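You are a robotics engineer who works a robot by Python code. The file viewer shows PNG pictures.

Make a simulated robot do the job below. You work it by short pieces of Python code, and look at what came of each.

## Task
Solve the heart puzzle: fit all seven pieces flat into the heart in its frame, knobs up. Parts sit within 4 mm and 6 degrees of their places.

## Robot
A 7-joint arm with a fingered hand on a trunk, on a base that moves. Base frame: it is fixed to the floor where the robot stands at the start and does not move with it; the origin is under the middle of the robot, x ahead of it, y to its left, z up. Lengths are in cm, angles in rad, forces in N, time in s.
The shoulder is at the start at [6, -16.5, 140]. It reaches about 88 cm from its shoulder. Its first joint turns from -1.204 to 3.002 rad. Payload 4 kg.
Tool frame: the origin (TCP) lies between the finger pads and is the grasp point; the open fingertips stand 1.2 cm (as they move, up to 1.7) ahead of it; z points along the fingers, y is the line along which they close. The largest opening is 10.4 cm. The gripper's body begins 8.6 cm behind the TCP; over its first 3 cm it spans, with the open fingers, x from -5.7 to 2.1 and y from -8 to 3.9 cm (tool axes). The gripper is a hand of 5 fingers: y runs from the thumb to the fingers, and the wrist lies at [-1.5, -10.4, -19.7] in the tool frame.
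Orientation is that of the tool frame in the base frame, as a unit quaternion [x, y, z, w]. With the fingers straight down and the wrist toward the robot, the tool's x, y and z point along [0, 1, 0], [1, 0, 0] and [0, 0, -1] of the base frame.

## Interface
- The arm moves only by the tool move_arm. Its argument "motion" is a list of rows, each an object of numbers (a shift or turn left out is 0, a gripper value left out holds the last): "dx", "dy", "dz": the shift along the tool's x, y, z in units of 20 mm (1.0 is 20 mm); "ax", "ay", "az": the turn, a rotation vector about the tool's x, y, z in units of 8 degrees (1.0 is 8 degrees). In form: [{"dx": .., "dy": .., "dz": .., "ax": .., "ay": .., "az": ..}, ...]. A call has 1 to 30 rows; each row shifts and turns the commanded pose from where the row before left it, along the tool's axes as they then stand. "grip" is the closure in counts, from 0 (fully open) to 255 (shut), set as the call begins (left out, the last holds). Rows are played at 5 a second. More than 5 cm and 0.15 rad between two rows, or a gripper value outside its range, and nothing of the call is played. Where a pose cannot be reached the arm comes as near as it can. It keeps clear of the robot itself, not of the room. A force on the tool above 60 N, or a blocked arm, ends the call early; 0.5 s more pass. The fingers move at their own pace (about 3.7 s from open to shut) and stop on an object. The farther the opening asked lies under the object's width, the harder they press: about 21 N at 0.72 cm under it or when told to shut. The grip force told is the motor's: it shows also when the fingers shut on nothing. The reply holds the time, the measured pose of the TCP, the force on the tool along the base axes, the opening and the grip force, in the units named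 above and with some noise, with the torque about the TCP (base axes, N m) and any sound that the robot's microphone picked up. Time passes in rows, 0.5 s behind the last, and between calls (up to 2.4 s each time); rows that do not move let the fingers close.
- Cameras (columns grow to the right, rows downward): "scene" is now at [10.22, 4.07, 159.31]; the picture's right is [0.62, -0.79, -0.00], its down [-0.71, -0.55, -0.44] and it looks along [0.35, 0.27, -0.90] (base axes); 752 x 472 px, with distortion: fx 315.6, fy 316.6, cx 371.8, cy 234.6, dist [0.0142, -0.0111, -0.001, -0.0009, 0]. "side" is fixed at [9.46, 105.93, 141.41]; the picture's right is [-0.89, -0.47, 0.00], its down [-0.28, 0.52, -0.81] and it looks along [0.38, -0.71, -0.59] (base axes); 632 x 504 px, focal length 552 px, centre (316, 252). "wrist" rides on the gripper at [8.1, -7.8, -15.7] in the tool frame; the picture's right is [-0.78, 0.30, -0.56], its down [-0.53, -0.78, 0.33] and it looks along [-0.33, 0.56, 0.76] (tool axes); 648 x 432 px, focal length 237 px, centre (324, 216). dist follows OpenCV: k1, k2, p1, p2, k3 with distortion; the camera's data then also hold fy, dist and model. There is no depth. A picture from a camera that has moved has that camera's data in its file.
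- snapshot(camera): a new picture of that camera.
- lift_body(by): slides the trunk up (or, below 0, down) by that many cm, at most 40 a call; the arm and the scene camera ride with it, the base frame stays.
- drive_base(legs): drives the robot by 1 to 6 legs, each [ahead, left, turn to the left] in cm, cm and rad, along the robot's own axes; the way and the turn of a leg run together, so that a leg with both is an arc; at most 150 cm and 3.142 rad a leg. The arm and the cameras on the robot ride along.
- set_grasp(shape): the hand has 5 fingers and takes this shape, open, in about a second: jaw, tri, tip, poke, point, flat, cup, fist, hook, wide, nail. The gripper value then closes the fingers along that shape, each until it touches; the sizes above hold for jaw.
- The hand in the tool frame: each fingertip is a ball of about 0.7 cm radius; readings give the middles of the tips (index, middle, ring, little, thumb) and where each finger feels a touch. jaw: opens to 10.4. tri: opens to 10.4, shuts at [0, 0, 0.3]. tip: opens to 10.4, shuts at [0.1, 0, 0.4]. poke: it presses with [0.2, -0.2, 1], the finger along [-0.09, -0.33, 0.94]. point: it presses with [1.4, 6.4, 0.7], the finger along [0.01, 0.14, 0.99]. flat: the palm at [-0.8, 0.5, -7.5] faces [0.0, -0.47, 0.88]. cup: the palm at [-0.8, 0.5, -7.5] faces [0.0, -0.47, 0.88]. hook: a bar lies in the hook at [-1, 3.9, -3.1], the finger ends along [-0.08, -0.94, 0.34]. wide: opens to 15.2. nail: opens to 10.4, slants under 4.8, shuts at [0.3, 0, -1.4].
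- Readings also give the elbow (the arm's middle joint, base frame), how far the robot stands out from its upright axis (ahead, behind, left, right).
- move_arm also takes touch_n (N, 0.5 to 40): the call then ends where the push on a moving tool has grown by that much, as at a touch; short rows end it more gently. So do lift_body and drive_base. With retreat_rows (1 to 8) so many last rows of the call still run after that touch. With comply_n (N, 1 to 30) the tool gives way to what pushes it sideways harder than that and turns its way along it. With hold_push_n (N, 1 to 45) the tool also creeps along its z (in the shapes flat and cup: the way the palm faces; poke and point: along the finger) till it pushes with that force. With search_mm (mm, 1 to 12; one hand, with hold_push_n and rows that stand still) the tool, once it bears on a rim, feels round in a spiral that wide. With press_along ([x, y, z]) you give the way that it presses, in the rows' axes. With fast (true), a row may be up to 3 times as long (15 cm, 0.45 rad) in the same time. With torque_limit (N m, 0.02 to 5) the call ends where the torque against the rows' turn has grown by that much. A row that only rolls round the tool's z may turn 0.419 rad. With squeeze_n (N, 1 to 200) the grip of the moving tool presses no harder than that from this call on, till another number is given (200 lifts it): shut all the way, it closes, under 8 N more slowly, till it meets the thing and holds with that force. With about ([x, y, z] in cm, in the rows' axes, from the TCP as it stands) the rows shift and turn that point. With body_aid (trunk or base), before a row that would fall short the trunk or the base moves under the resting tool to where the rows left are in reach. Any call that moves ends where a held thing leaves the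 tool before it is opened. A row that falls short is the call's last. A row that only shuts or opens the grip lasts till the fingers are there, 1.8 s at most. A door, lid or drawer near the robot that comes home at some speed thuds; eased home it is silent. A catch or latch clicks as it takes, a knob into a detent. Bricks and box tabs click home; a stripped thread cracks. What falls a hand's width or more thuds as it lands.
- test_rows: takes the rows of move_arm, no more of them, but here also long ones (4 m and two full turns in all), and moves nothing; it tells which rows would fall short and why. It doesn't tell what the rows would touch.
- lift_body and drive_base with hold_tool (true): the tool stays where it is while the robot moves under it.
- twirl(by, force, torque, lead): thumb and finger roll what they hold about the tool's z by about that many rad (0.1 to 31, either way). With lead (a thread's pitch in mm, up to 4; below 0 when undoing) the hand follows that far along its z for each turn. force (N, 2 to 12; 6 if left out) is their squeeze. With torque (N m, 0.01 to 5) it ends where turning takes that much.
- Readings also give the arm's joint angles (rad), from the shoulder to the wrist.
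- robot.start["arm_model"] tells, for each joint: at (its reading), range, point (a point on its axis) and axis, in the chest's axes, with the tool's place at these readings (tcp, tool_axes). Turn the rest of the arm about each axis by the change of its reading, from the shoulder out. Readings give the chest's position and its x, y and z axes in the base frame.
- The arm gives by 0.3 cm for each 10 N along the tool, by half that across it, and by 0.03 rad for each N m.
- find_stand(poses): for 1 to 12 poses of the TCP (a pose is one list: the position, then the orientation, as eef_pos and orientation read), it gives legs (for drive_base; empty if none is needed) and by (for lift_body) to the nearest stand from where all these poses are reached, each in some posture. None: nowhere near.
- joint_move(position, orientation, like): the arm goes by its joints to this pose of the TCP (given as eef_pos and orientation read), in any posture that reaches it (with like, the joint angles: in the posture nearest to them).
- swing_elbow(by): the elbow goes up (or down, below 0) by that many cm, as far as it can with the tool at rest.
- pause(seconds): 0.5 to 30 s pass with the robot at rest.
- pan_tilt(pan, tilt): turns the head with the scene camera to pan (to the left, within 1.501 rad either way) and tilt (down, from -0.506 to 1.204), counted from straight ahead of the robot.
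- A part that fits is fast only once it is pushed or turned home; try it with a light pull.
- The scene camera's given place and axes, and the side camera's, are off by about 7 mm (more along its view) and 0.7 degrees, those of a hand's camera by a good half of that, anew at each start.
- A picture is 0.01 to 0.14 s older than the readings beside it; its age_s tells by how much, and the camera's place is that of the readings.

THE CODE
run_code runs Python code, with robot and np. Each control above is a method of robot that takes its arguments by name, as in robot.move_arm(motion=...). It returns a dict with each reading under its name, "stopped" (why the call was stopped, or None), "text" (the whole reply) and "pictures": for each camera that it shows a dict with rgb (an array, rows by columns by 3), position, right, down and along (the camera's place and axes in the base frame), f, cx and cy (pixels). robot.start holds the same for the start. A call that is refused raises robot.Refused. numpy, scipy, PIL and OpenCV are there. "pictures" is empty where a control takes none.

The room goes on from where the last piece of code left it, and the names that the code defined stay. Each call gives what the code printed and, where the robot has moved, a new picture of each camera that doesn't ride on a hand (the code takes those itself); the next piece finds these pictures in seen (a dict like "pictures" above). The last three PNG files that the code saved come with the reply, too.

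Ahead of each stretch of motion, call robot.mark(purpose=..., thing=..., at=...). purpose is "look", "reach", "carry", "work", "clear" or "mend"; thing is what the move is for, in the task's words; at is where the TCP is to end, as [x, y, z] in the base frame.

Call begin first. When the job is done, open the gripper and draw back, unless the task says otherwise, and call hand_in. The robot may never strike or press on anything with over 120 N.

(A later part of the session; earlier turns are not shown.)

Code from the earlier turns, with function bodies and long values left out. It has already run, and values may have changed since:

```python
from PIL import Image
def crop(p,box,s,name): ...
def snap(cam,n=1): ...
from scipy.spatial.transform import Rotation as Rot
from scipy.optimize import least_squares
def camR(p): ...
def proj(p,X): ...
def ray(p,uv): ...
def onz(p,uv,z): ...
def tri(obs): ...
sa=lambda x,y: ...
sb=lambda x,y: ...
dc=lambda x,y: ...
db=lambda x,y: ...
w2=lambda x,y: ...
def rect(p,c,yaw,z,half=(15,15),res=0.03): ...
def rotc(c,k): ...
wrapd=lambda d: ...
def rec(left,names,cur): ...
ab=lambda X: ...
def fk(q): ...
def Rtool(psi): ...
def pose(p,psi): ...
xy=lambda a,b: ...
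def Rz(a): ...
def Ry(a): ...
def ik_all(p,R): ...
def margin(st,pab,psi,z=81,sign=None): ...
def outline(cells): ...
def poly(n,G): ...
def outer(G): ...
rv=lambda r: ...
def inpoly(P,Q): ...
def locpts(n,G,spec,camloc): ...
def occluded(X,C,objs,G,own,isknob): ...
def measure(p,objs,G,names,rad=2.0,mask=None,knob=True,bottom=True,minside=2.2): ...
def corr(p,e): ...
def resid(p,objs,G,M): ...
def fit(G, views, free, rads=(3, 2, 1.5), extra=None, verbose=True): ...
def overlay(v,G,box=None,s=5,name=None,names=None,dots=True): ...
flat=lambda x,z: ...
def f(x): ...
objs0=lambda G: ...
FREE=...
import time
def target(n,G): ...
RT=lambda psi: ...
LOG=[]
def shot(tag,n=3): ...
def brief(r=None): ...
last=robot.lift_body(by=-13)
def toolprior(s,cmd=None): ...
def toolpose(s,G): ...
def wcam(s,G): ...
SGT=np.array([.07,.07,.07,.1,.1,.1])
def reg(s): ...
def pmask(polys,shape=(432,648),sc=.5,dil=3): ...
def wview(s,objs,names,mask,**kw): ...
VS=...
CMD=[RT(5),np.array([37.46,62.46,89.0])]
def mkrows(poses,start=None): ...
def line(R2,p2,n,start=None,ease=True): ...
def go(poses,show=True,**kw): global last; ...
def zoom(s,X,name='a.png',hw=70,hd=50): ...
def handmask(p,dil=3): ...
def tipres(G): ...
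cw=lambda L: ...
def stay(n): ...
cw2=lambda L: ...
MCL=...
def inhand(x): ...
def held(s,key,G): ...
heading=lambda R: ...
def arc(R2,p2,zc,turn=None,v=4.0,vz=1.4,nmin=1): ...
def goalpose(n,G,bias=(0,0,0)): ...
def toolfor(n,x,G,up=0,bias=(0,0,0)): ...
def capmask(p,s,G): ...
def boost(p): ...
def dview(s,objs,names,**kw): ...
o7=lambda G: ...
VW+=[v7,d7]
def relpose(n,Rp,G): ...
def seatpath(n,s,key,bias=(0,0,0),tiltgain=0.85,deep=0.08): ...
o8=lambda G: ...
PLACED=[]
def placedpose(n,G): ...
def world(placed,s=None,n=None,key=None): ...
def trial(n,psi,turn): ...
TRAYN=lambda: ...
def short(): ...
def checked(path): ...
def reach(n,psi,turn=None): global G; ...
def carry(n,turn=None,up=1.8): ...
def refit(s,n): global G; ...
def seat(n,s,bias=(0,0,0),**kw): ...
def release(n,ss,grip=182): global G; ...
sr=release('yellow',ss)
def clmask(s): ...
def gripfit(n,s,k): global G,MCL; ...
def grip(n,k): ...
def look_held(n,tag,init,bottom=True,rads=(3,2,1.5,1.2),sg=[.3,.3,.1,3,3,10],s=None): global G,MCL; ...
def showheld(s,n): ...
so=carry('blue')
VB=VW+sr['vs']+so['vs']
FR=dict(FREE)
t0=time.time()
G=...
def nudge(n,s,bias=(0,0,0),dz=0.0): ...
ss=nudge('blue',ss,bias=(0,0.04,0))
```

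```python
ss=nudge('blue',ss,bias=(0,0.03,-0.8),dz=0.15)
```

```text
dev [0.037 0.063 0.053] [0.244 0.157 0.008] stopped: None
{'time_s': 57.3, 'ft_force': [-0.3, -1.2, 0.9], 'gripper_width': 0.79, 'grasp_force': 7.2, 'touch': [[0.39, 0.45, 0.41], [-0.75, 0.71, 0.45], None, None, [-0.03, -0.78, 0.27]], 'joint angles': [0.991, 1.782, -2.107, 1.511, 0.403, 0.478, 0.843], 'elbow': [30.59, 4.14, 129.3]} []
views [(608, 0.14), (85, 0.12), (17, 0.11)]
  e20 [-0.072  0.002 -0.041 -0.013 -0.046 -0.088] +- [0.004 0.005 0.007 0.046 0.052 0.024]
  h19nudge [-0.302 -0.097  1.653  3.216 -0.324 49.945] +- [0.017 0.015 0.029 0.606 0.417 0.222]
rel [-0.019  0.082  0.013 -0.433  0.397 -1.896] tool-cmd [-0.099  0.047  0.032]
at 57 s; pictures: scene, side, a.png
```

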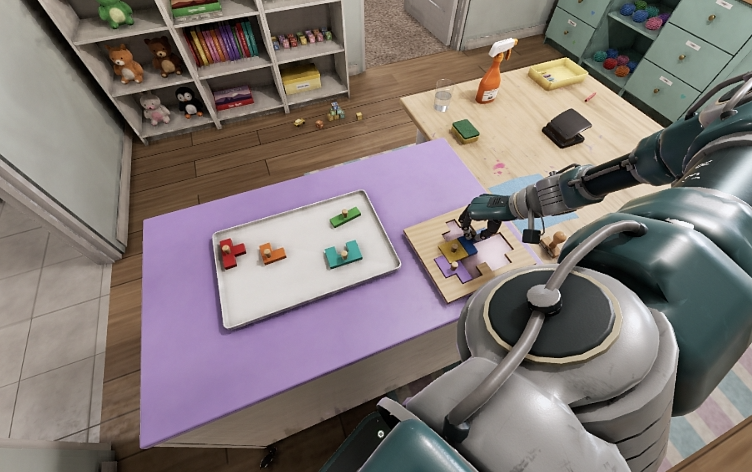

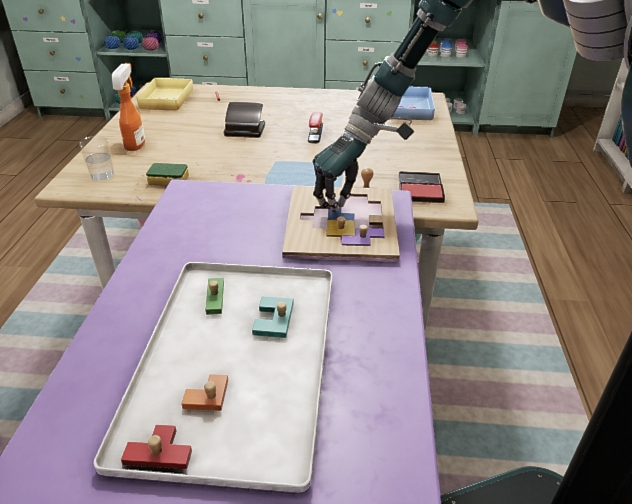

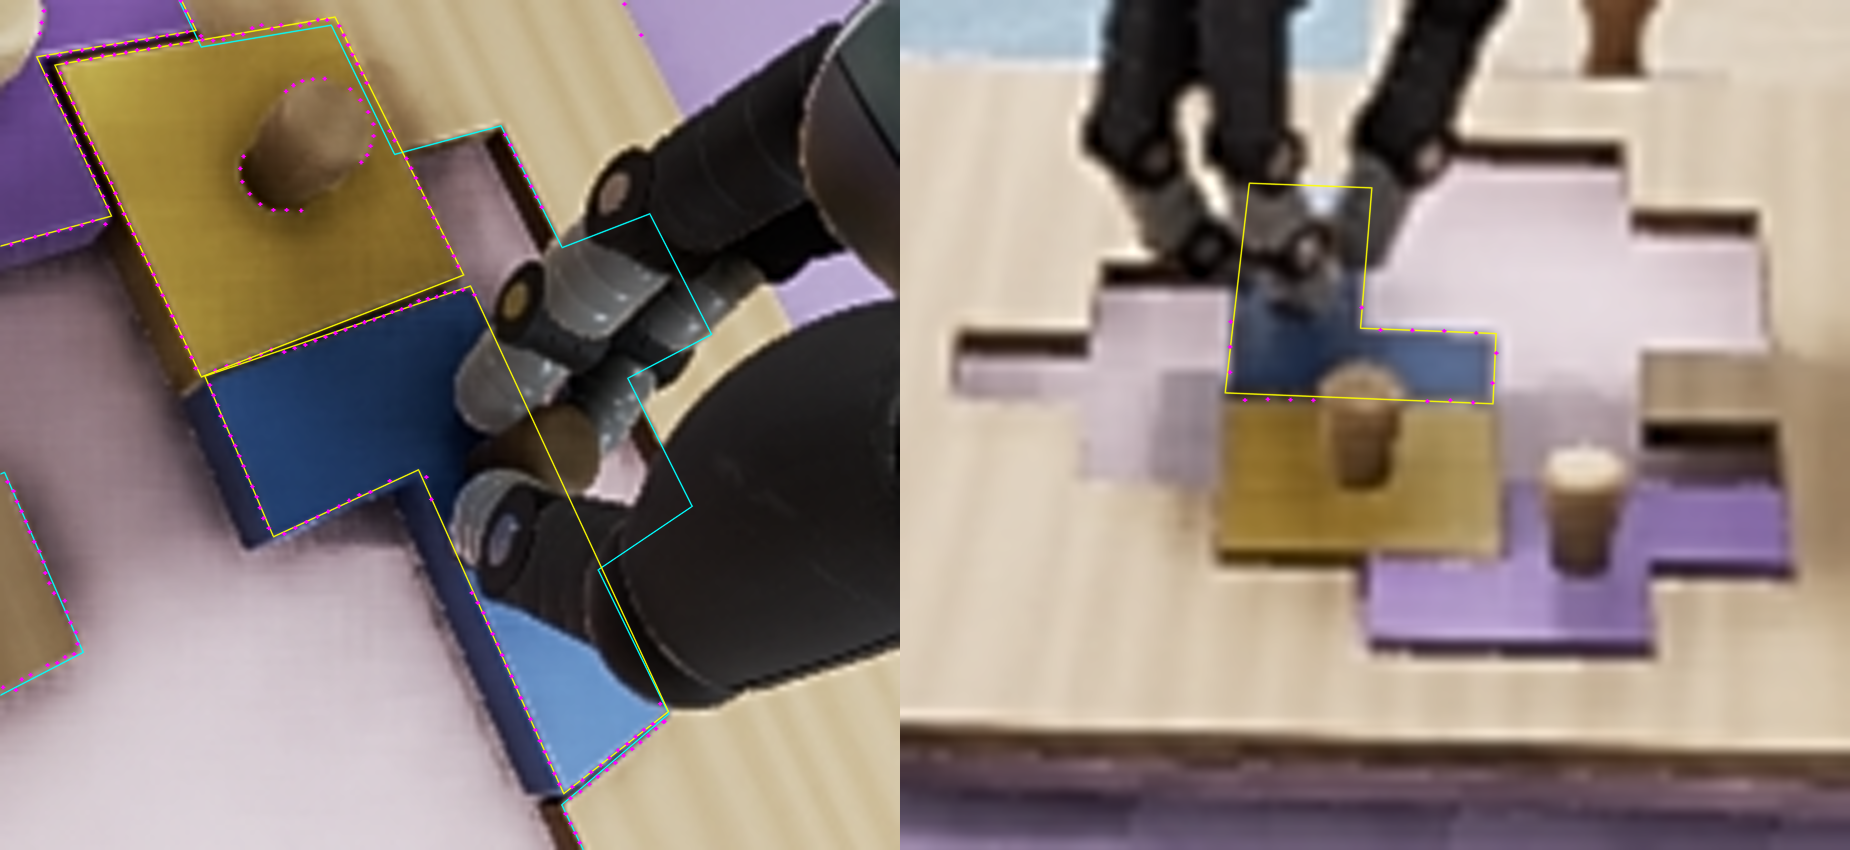

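```python
def nudge(n,s,bias=(0,0,0),dz=0.0):
    Rt,pt=toolpose(s,G); Rp,pp=held(s,s['hk'],G); Rg,pg=goalpose(n,G,bias)
    w=Rot.from_matrix(Rg@Rp.T).as_rotvec(); w[:2]=0; dR=rv(w); d=pg-dR@(pp-pt)-pt; d[2]=dz
    go([(CMD[0],CMD[1]+[0,0,dz]),(dR@CMD[0],CMD[1]+d)],show=False); short()
    return look_held(n,'nudge',s['hk'],bottom=False,rads=(2,1.5,1.2),sg=[.2,.2,.05,1,1,5])
ss=nudge('blue',ss,bias=(0,0.03,0),dz=0.18)
```

```text
dev [-0.097  0.111  0.013] [ 0.36   0.214 -0.107] stopped: None
{'time_s': 58.1, 'ft_force': [0.3, -0.6, 0.1], 'gripper_width': 0.77, 'grasp_force': 7.1, 'touch': [[0.43, 0.41, 0.42], [-0.69, 0.7, 0.39], None, None, [-0.06, -0.77, 0.31]], 'joint angles': [0.969, 1.78, -2.084, 1.499, 0.363, 0.508, 0.86], 'elbow': [30.84, 4.26, 129.12]} []
views [(589, 0.13), (88, 0.14), (15, 0.22)]
  e21 [-0.028 -0.03   0.026 -0.099 -0.027  0.025] +- [0.004 0.006 0.007 0.048 0.053 0.024]
  h20nudge [-0.305 -0.09   1.658  2.24  -0.076 50.844] +- [0.017 0.016 0.031 0.617 0.417 0.214]
rel [-0.027  0.023  0.205  0.447 -0.13   0.946] tool-cmd [-0.124  0.024  0.049]
at 58 s; pictures: scene, side, a.png
```

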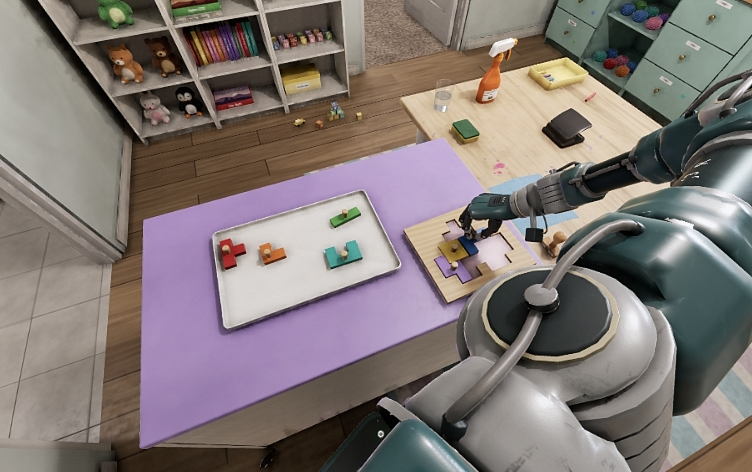

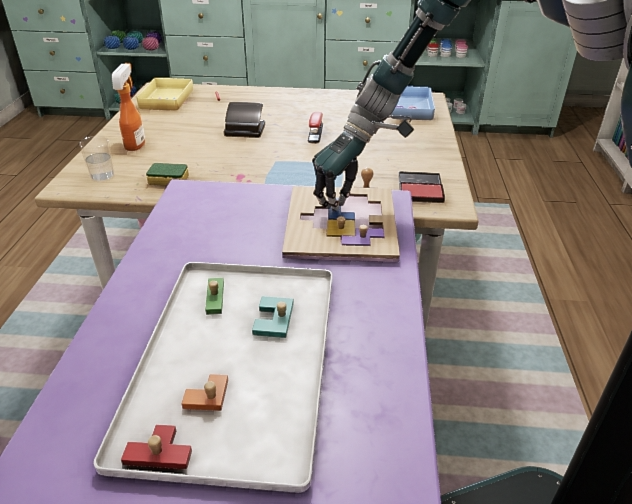

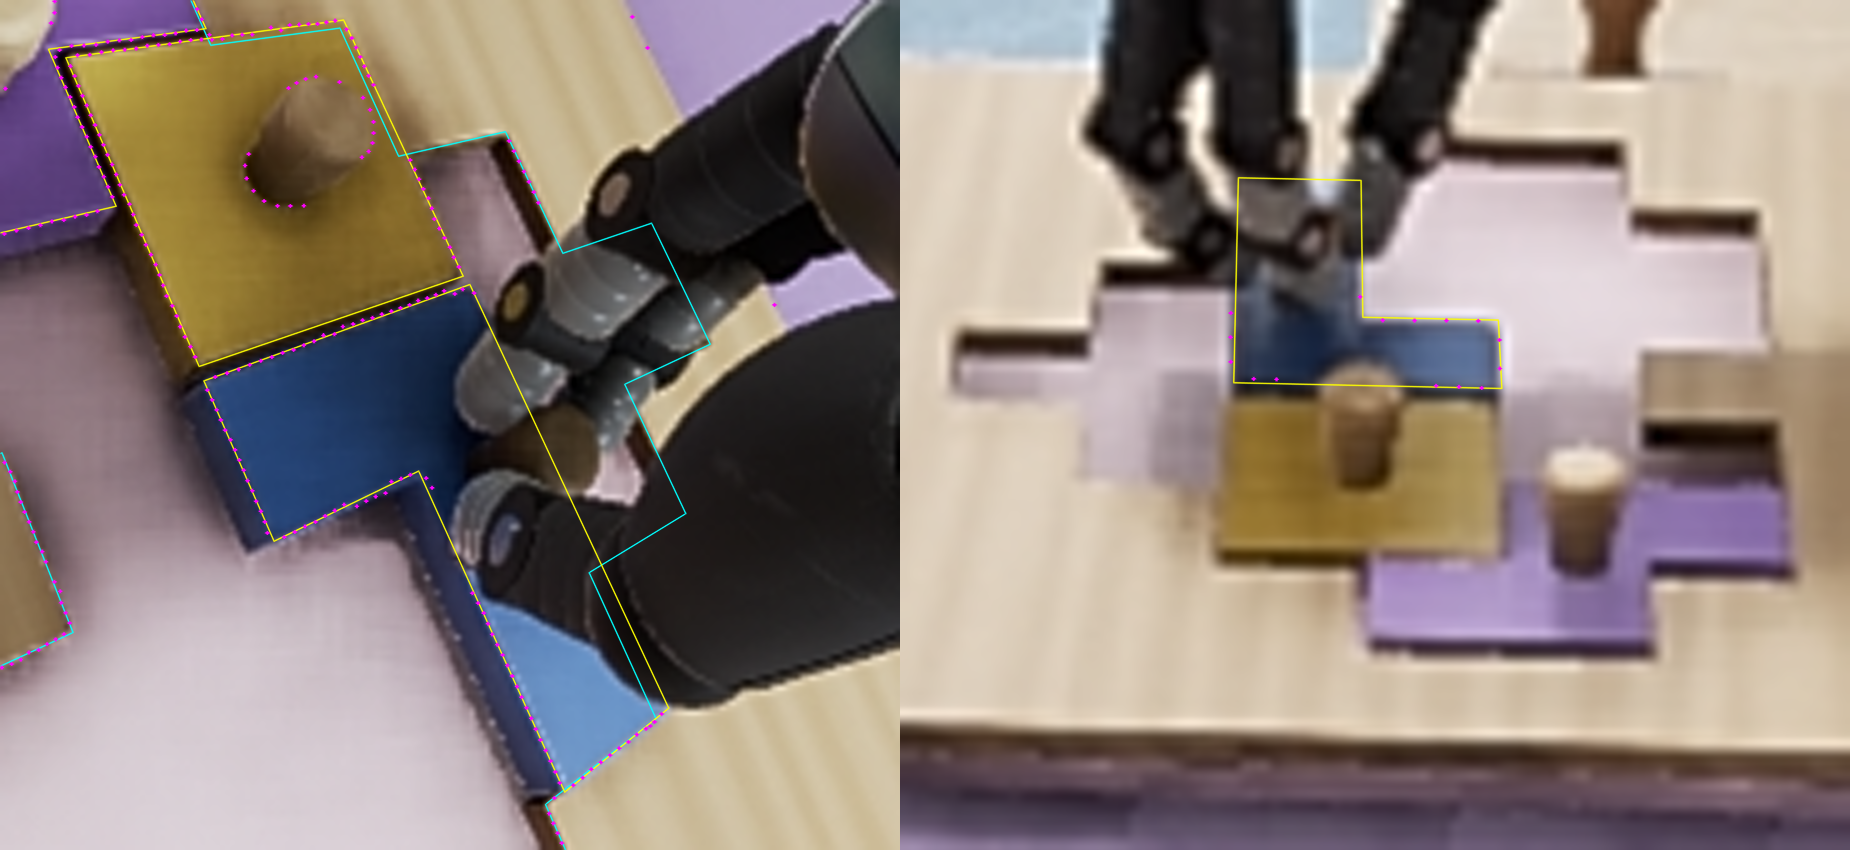

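```python
Rf=Rz(np.radians(G['frame'][2]))
go([(Rz(np.radians(-0.4))@CMD[0],CMD[1]+Rf@[0.03,0.01,-0.18])],show=False); short()
ss=look_held('blue','set',ss['hk'],bottom=False,rads=(2,1.5,1.2),sg=[.2,.2,.05,1,1,5])
rel=relpose('blue',held(ss,ss['hk'],G),G)
if abs(rel[5])<1.1 and abs(rel[:3]).max()<0.1:
    sr=release('blue',ss)
    for psi in (60,80,100): trial('teal',psi,-176)
    trial('green',-30,-8); trial('red',-20,91); trial('orange',15,-90)
```

```text
dev [-0.01   0.099  0.073] [0.361 0.212 0.293] stopped: None
{'time_s': 58.6, 'ft_force': [-0.6, 0.2, 0.0], 'gripper_width': 0.77, 'grasp_force': 6.9, 'touch': [[0.42, 0.43, 0.43], [-0.66, 0.66, 0.35], None, None, [-0.07, -0.79, 0.33]], 'joint angles': [0.972, 1.773, -2.091, 1.492, 0.372, 0.508, 0.855], 'elbow': [31.17, 4.53, 129.08]} []
views [(602, 0.15), (92, 0.13), (16, 0.18)]
  e22 [-0.057 -0.013 -0.013 -0.077 -0.02   0.019] +- [0.004 0.005 0.007 0.049 0.054 0.024]
  h21set [-0.323 -0.091  1.662  2.574 -1.026 49.88 ] +- [0.016 0.018 0.033 0.676 0.457 0.241]
rel [ 0.067  0.005  0.017 -0.524 -0.484 -0.057] tool-cmd [-0.07   0.034  0.045]
  dev [-0.01   0.099  0.083] [0.361 0.212 0.293] stopped: None
{'time_s': 60.3, 'ft_force': [0.0, 0.1, 0.0], 'gripper_width': 3.0, 'grasp_force': 0.0, 'touch': None, 'joint angles': [0.972, 1.773, -2.091, 1.492, 0.372, 0.508, 0.855], 'elbow': [31.17, 4.53, 129.08]} []
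views [(692, 0.14), (135, 0.25)]
  e23 [-0.045 -0.017 -0.016 -0.066 -0.01  -0.004] +- [0.005 0.006 0.008 0.052 0.055 0.027]
  p_purple [-0.039  0.066  0.001  0.     0.     0.462] +- [0.007 0.009 0.005 0.01  0.01  0.122]
  p_yellow [0.026 0.072 0.    0.    0.    0.231] +- [0.01  0.013 0.005 0.01  0.01  0.257]
  p_blue [ 0.066 -0.005 -0.008 -0.    -0.     0.223] +- [0.014 0.012 0.017 0.01  0.01  0.21 ]
teal 60 -176 would fall short: row 16, 17, 18, 19, 20, 21, 22, 23, 24 (row 16: joint 5, 7 at its end (1 is at the shoulder); short by 1.9 cm and 0.192 rad; another posture of the arm reaches the last pose; with body_aid the robot looks for a place from which the rows are in reach)

teal 80 -176 would fall short: row 18, 19, 20, 21, 22, 23, 24 (row 18: joint 5, 7 at its end (1 is at the shoulder); short by 2.2 cm and 0.227 rad; another posture of the arm reaches the last pose; with body_aid the robot looks for a place from which the rows are in reach)

teal 100 -176 every row is in reach

green -30 -8 every row is in reach

red -20 91 every row is in reach

orange 15 -90 every row is in reach
at 60 s; pictures: scene, side, a.png, c.png
```

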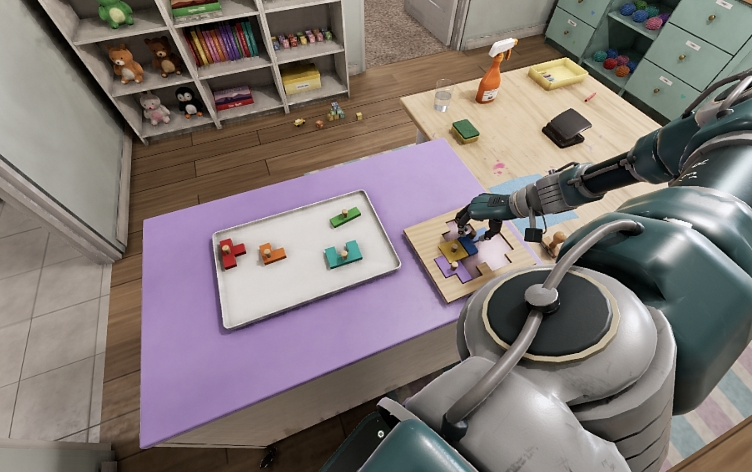

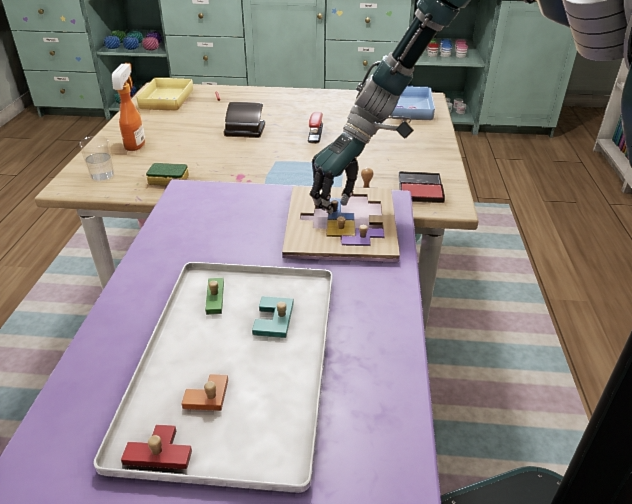

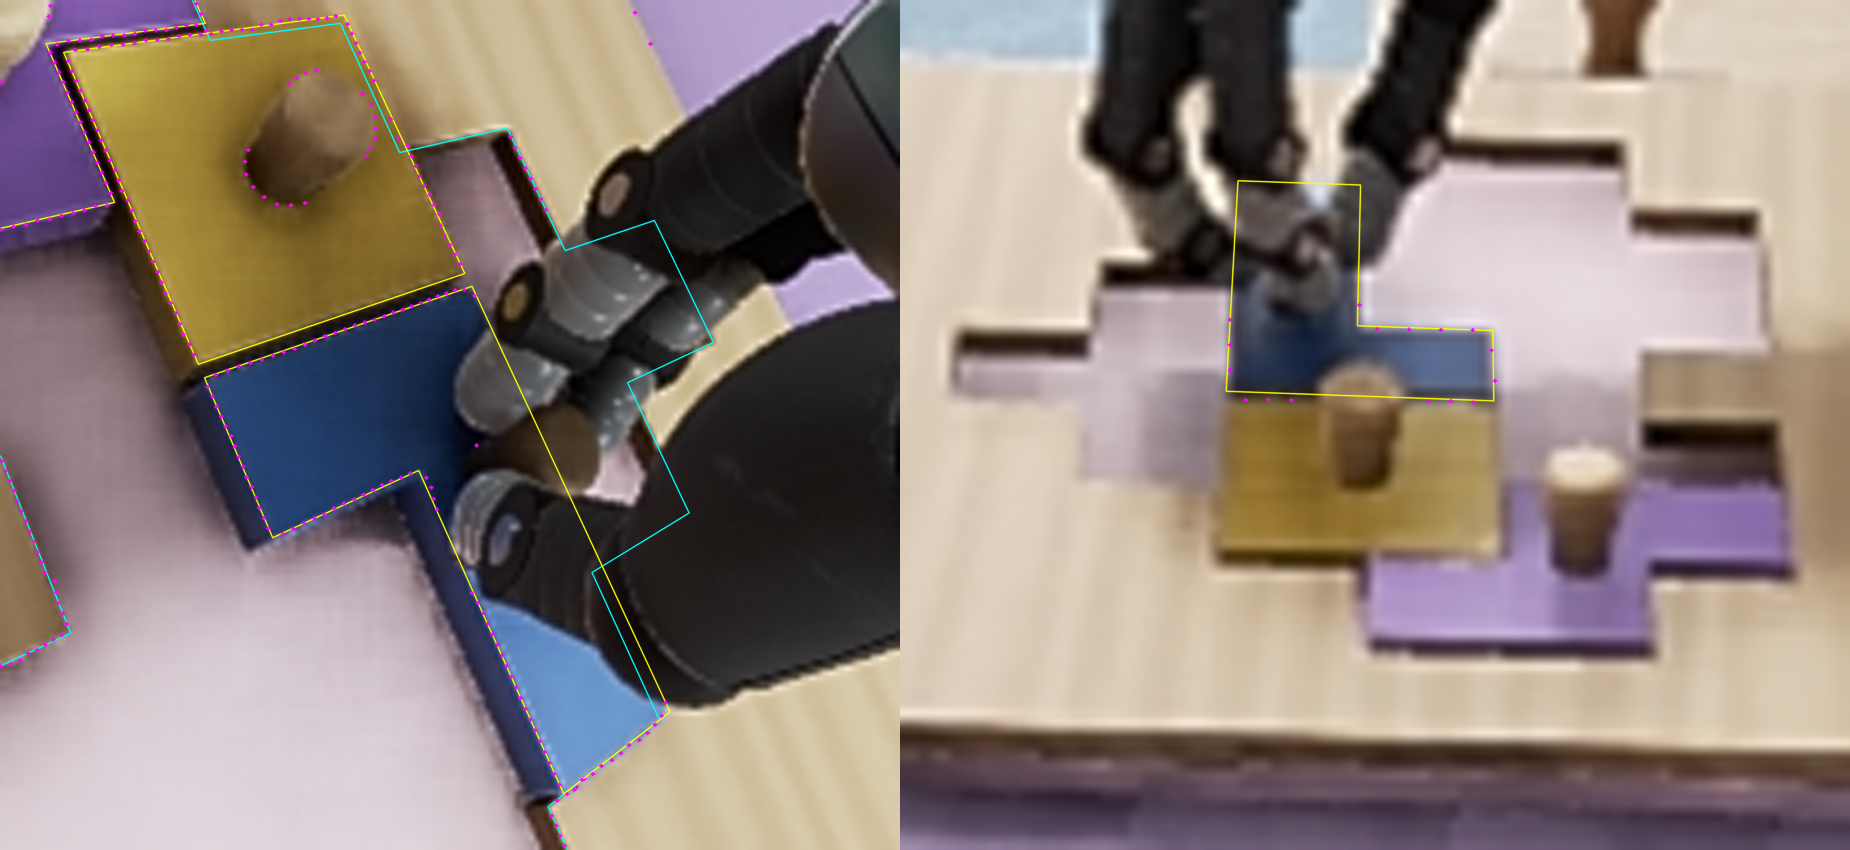

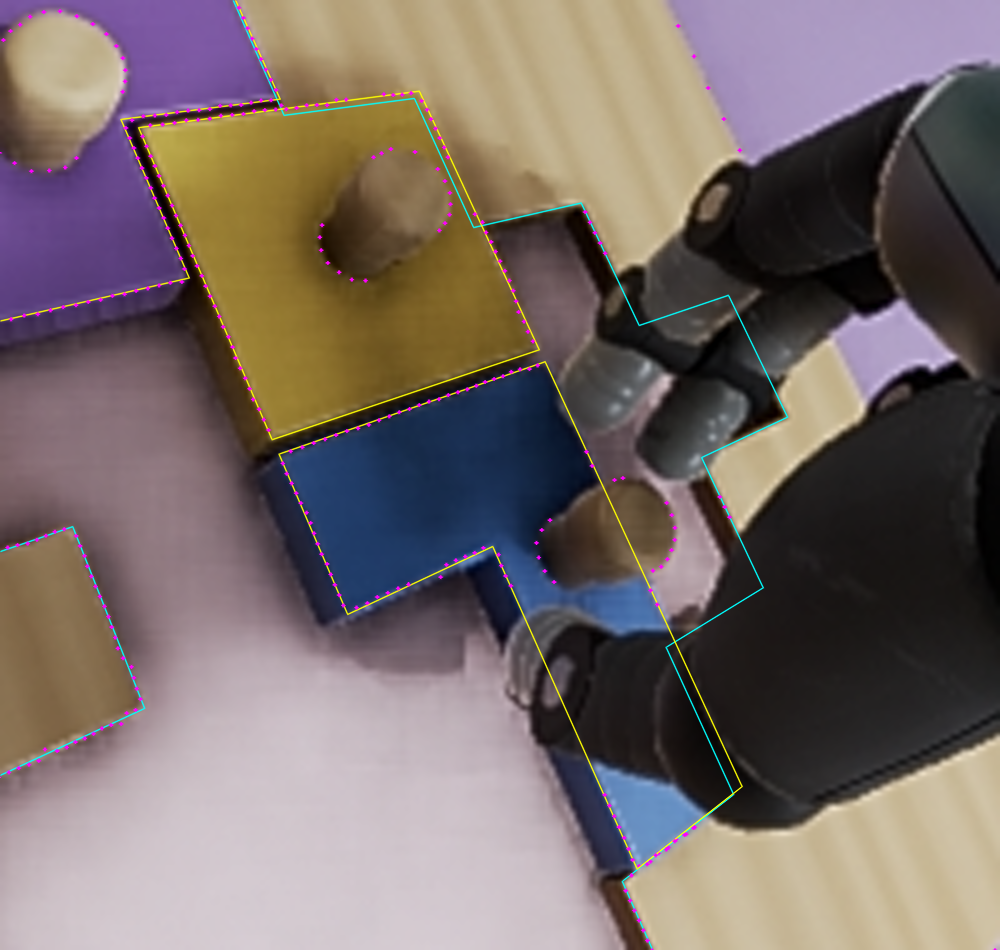

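```python
GR=np.array([-0.02,0.08,1.72]); OFF=np.array([0.08,0.06,0.02]); OFFP=np.array([0.0,-0.04,0.1])
s,k=reach('green',-30)
if not last['stopped'] and np.abs(k-GR).max()<0.25: s=grip('green',k)
```

```text
dev [-0.138  0.162  0.011] [ 0.162 -0.007  0.094] stopped: None
{'time_s': 64.6, 'ft_force': [0.2, 0.7, 0.4], 'gripper_width': 3.0, 'grasp_force': 0.1, 'touch': None, 'joint angles': [0.976, 1.073, -1.562, 1.613, 0.517, -1.155, 1.855], 'elbow': [40.98, 21.66, 116.95]} []
views [(243, 0.25)]
  e24 [ 0.049 -0.03   0.061 -0.075 -0.044 -0.103] +- [0.007 0.012 0.024 0.127 0.118 0.063]
knob in tool [-0.073  0.182  1.826] tool-cmd [-0.02   0.12   0.126]
  dev [-0.138  0.152  0.011] [ 0.162 -0.007  0.094] stopped: None
{'time_s': 66.3, 'ft_force': [0.8, 0.3, 0.0], 'gripper_width': 0.89, 'grasp_force': 9.9, 'touch': [[0.37, 0.55, 0.42], [-0.62, 0.71, 0.41], None, None, [0.0, -0.69, 0.32]], 'joint angles': [0.976, 1.075, -1.562, 1.613, 0.517, -1.155, 1.855], 'elbow': [40.98, 21.66, 116.95]} []
views [(55, 0.18)]
  hg_green [ 0.071 -0.102  1.826 -2.088 -2.698 37.83 ] +- [0.024 0.028 0.048 1.478 1.233 0.628]
at 66 s; pictures: scene, side, a.png, b.png
```

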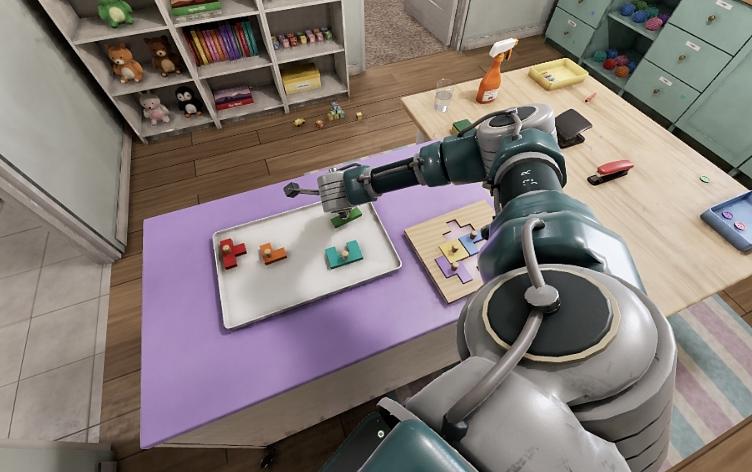

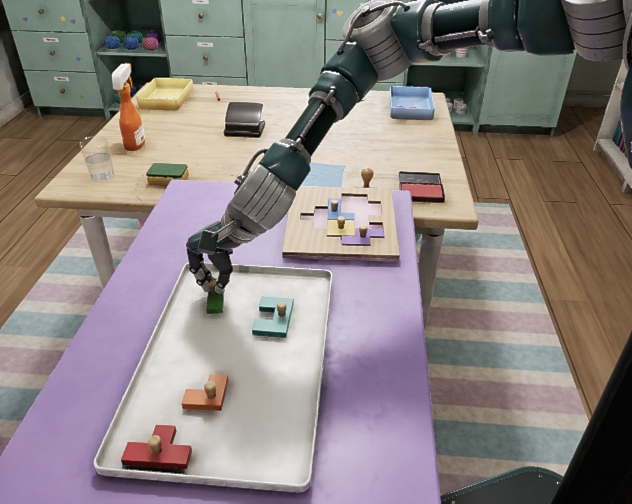

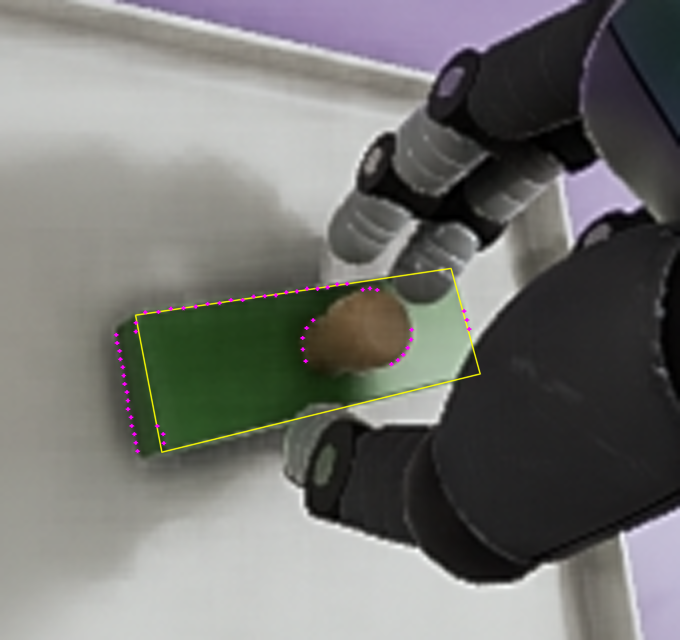

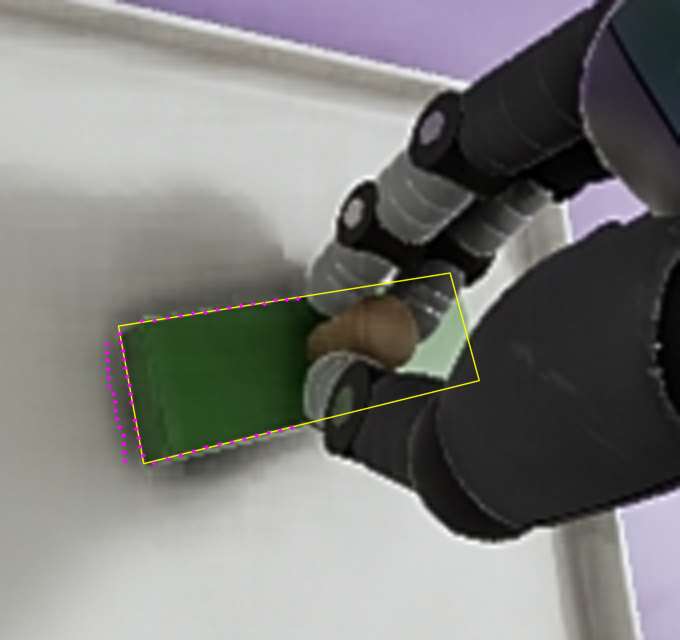

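```python
def touchc(r):
    T=np.array([t[:2] for t in r['touch'] if t is not None])
    return least_squares(lambda c:np.linalg.norm(T-c,axis=1)-0.77,T.mean(0)).x+[-0.03,-0.08]
_measure=measure
def measure(p,objs,G,names,rad=2.0,head=False,**kw):
    if head:
        im=p['rgb'].astype(float); t=np.clip(((im[...,0]-im[...,2])/(im.sum(2)+20)),0,0.16)*1500
        M=_measure(dict(p,rgb=np.dstack([t,t*0,t*0])),{n:objs[n] for n in names},G,names,rad)
        return {n:tuple(a[v[0][:,0]==3] for a in v) for n,v in M.items() if (v[0][:,0]==3).any()}
    return _measure(dict(p,rgb=p['rgb']*2.2),objs,G,names,rad,**kw)
def gripfit(n,s,k):
    global G,MCL
    MCL=clmask(s); key='hg_'+n; o=world(PLACED,s,n,key); best=None; c=touchc(s['r']); print('touch centre',c)
    v=wview(s,o,[n],MCL); vh=wview(s,o,[n],None,head=True)
    for dy in(-7,-3,0,3,7):
        G[key]=np.r_[c,k[2],0,0,wrapd(G['t_'+n][2]-heading(CMD[0]))+dy]
        H=fit(G,[v,vh],{key:(None,[.06,.06,.05,1,1,10])},rads=(2.5,2,1.5),verbose=False)
        sc=np.exp(-resid(v['cam'](H),o(H),H,v['M'])**2/.3).sum()
        if best is None or sc>best[0]: best=(sc,H)
    G=fit(best[1],[v,vh],{key:(None,[.1,.1,.05,2,2,10])},rads=(1.5,1.2))
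    Image.fromarray(np.hstack([overlay(x,G,box=(230,170,400,330),s=4,names=[n]) for x in(v,vh)])).save('b.png')
gripfit('green',s,k)
def look_held(n,tag,init,bottom=True,rads=(2.5,2,1.5,1.2),sg=[.15,.15,.08,3,3,10],s=None):
    global G,MCL
    s=s or shot(tag+' '+n,6); key='h%d'%len(LOG)+tag; G[key]=G[init].copy(); s['hk']=key; MCL=clmask(s)
    o=world(PLACED,s,n,key)
    vs=[wview(s,o,['frame']+PLACED,MCL,bottom=False),wview(s,o,[n],MCL,bottom=bottom),dview(s,o,[n],bottom=bottom),dict(wview(s,o,[n],None,head=True),w=0.5)]
    G=fit(G,vs,{s['key']:(0,SGT*[2,2,2,1,1,1]),key:(None,sg)},rads=rads)
    print('rel',relpose(n,held(s,key,G),G),'tool-cmd',toolpose(s,G)[1]-CMD[1],'touch centre',touchc(s['r'])); s['vs']=vs; showheld(s,n); return s
so=carry('green')
```

```text
touch centre [-0.247 -0.029]
views [(48, 0.11), (13, 0.17)]
  hg_green [-0.207  0.096  1.827 -0.637 -0.882 37.642] +- [0.022 0.027 0.042 1.048 0.921 0.543]
  dev [-0.142 -0.117  0.149] [ 0.091 -0.035  0.253] stopped: None
{'time_s': 70.2, 'ft_force': [-0.1, -0.2, -0.3], 'gripper_width': 0.78, 'grasp_force': 10.0, 'touch': [[0.55, 0.52, 0.43], [-0.46, 0.8, 0.4], None, None, [-0.02, -0.65, 0.27]], 'joint angles': [0.888, 1.901, -1.988, 1.932, 0.058, -0.607, 2.283], 'elbow': [28.02, 2.58, 132.03]} []
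views [(702, 0.25), (57, 0.2), (18, 0.25), (13, 0.63)]
  e26 [ 0.005  0.029 -0.018 -0.009 -0.062 -0.014] +- [0.007 0.006 0.01  0.06  0.059 0.027]
  h25over [-0.097  0.11   1.728  0.542  0.854 38.895] +- [0.026 0.031 0.059 1.316 1.129 0.645]
rel [-0.056  0.022  1.834  1.591 -0.227  1.532] tool-cmd [-0.1   -0.151  0.111] touch centre [-0.136  0.036]
at 70 s; pictures: scene, side, b.png, a.png
```

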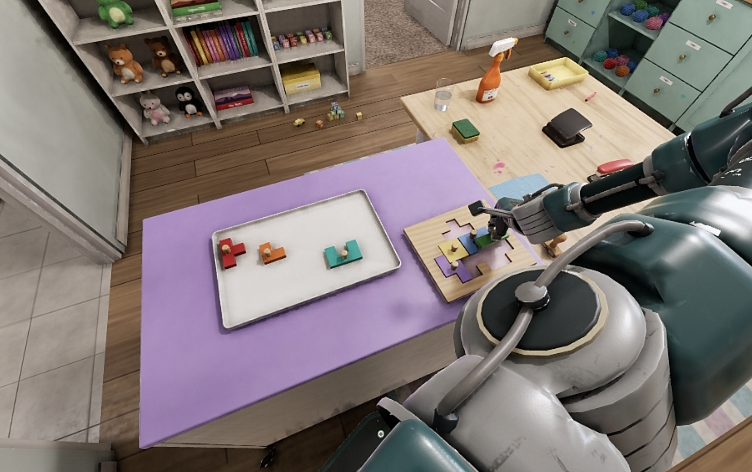

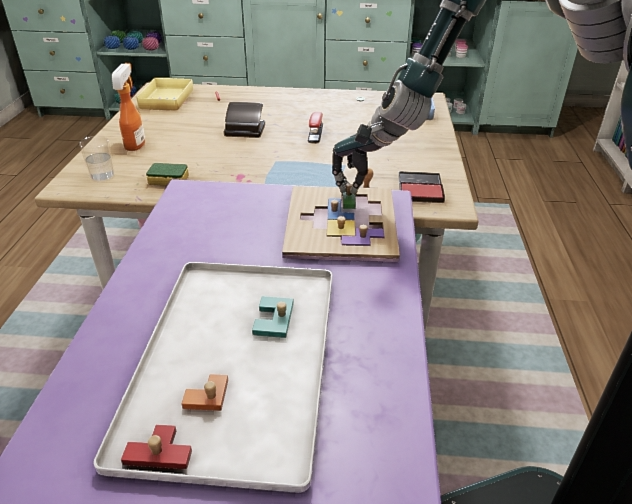

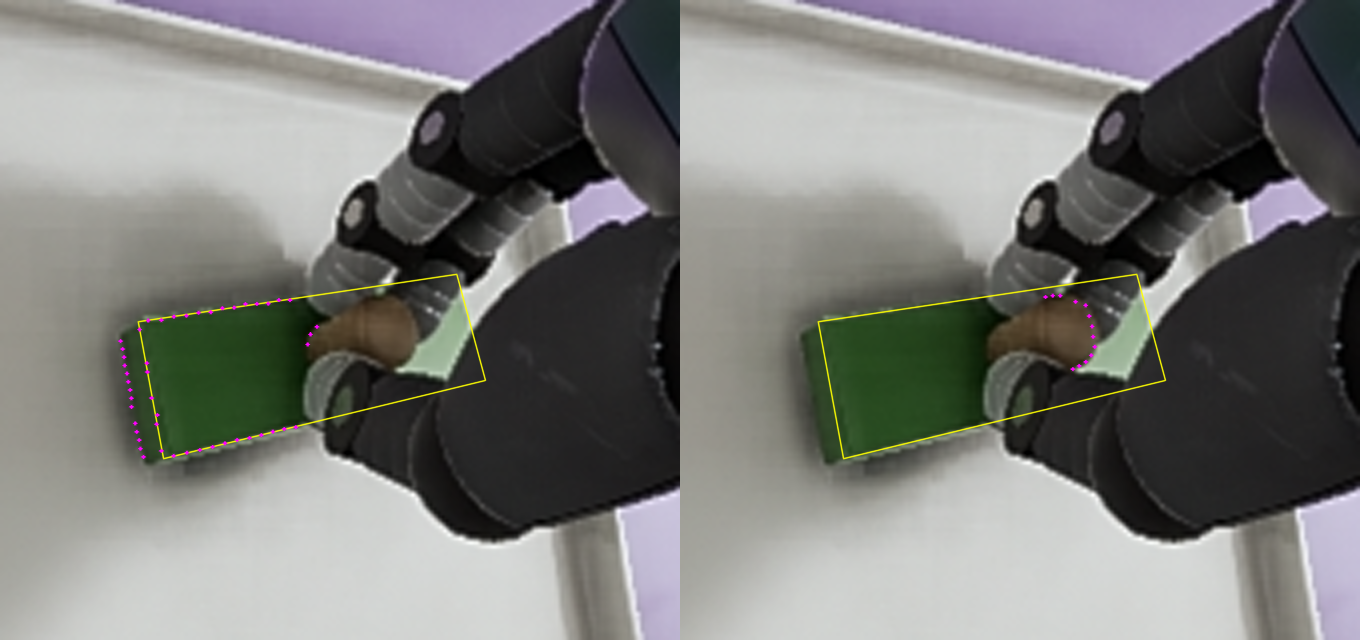

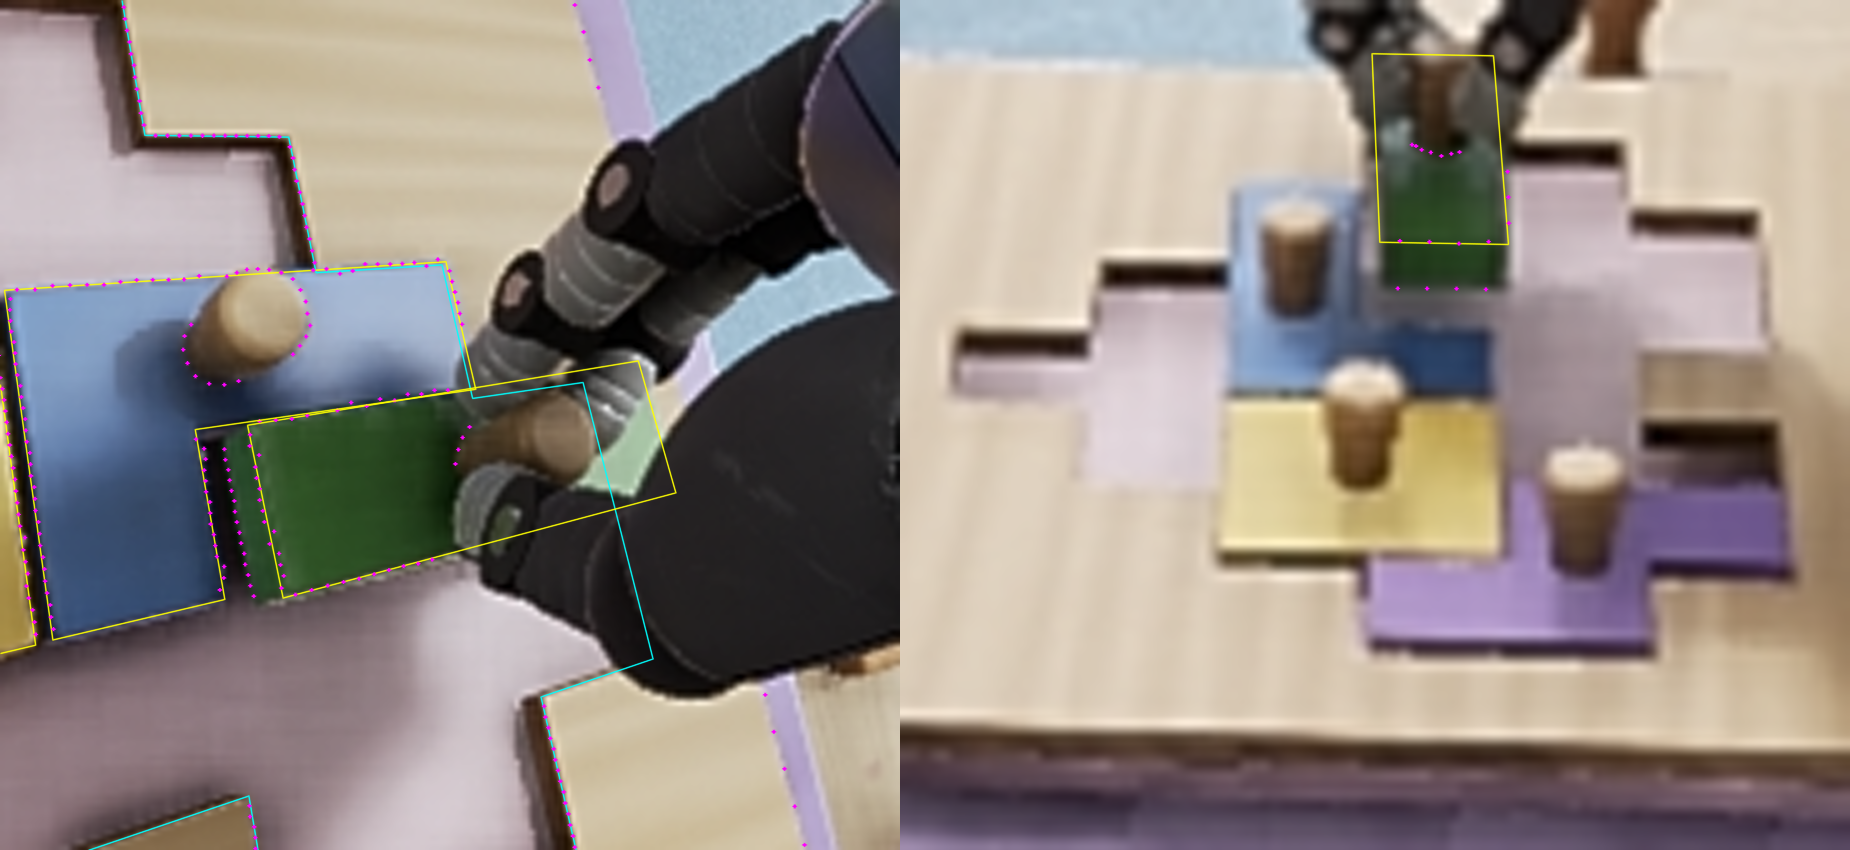

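```python
refit(so,'green')
ss=seat('green',so,bias=(0.03,0.0,0),deep=-0.02,tiltgain=0.6)
```

```text
views [(710, 0.19), (54, 0.18), (18, 0.14), (13, 0.58)]
  e26 [ 0.003  0.033 -0.003 -0.    -0.022 -0.052] +- [0.009 0.008 0.011 0.062 0.065 0.036]
  h25over [-0.072  0.098  1.642 -0.16   0.308 39.042] +- [0.024 0.029 0.058 1.268 1.08  0.606]
  p_purple [-0.037  0.09   0.002  0.     0.     0.082] +- [0.008 0.008 0.005 0.01  0.01  0.089]
  p_yellow [ 0.016  0.096  0.001 -0.     0.     0.353] +- [0.011 0.008 0.005 0.01  0.01  0.183]
  p_blue [ 0.067 -0.03  -0.008 -0.    -0.     0.117] +- [0.014 0.011 0.005 0.01  0.01  0.219]
rel [-0.052  0.053  1.935  0.753 -0.41   1.639]
  dev [-0.121 -0.081  0.065] [-0.133 -0.058  0.355] stopped: None
{'time_s': 72.3, 'ft_force': [0.1, 0.5, 2.5], 'gripper_width': 0.78, 'grasp_force': 9.4, 'touch': [[0.5, 0.52, 0.46], [-0.56, 0.72, 0.46], None, None, [-0.05, -0.71, 0.41]], 'joint angles': [0.897, 1.836, -2.028, 1.892, 0.047, -0.646, 2.34], 'elbow': [29.67, 3.37, 130.42]} []
views [(740, 0.22), (42, 0.15), (14, 0.24), (13, 0.54)]
  e27 [ 0.04  -0.088  0.085 -0.011  0.032 -0.031] +- [0.005 0.004 0.009 0.05  0.052 0.024]
  h26seat [-0.12   0.06   1.613  0.594 -0.39  37.98 ] +- [0.032 0.037 0.064 1.279 1.199 0.575]
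rel [-0.031 -0.037  0.07   0.047  0.977 -1.001] tool-cmd [-0.092 -0.163  0.146] touch centre [-0.16  -0.012]
at 72 s; pictures: scene, side, a.png
```

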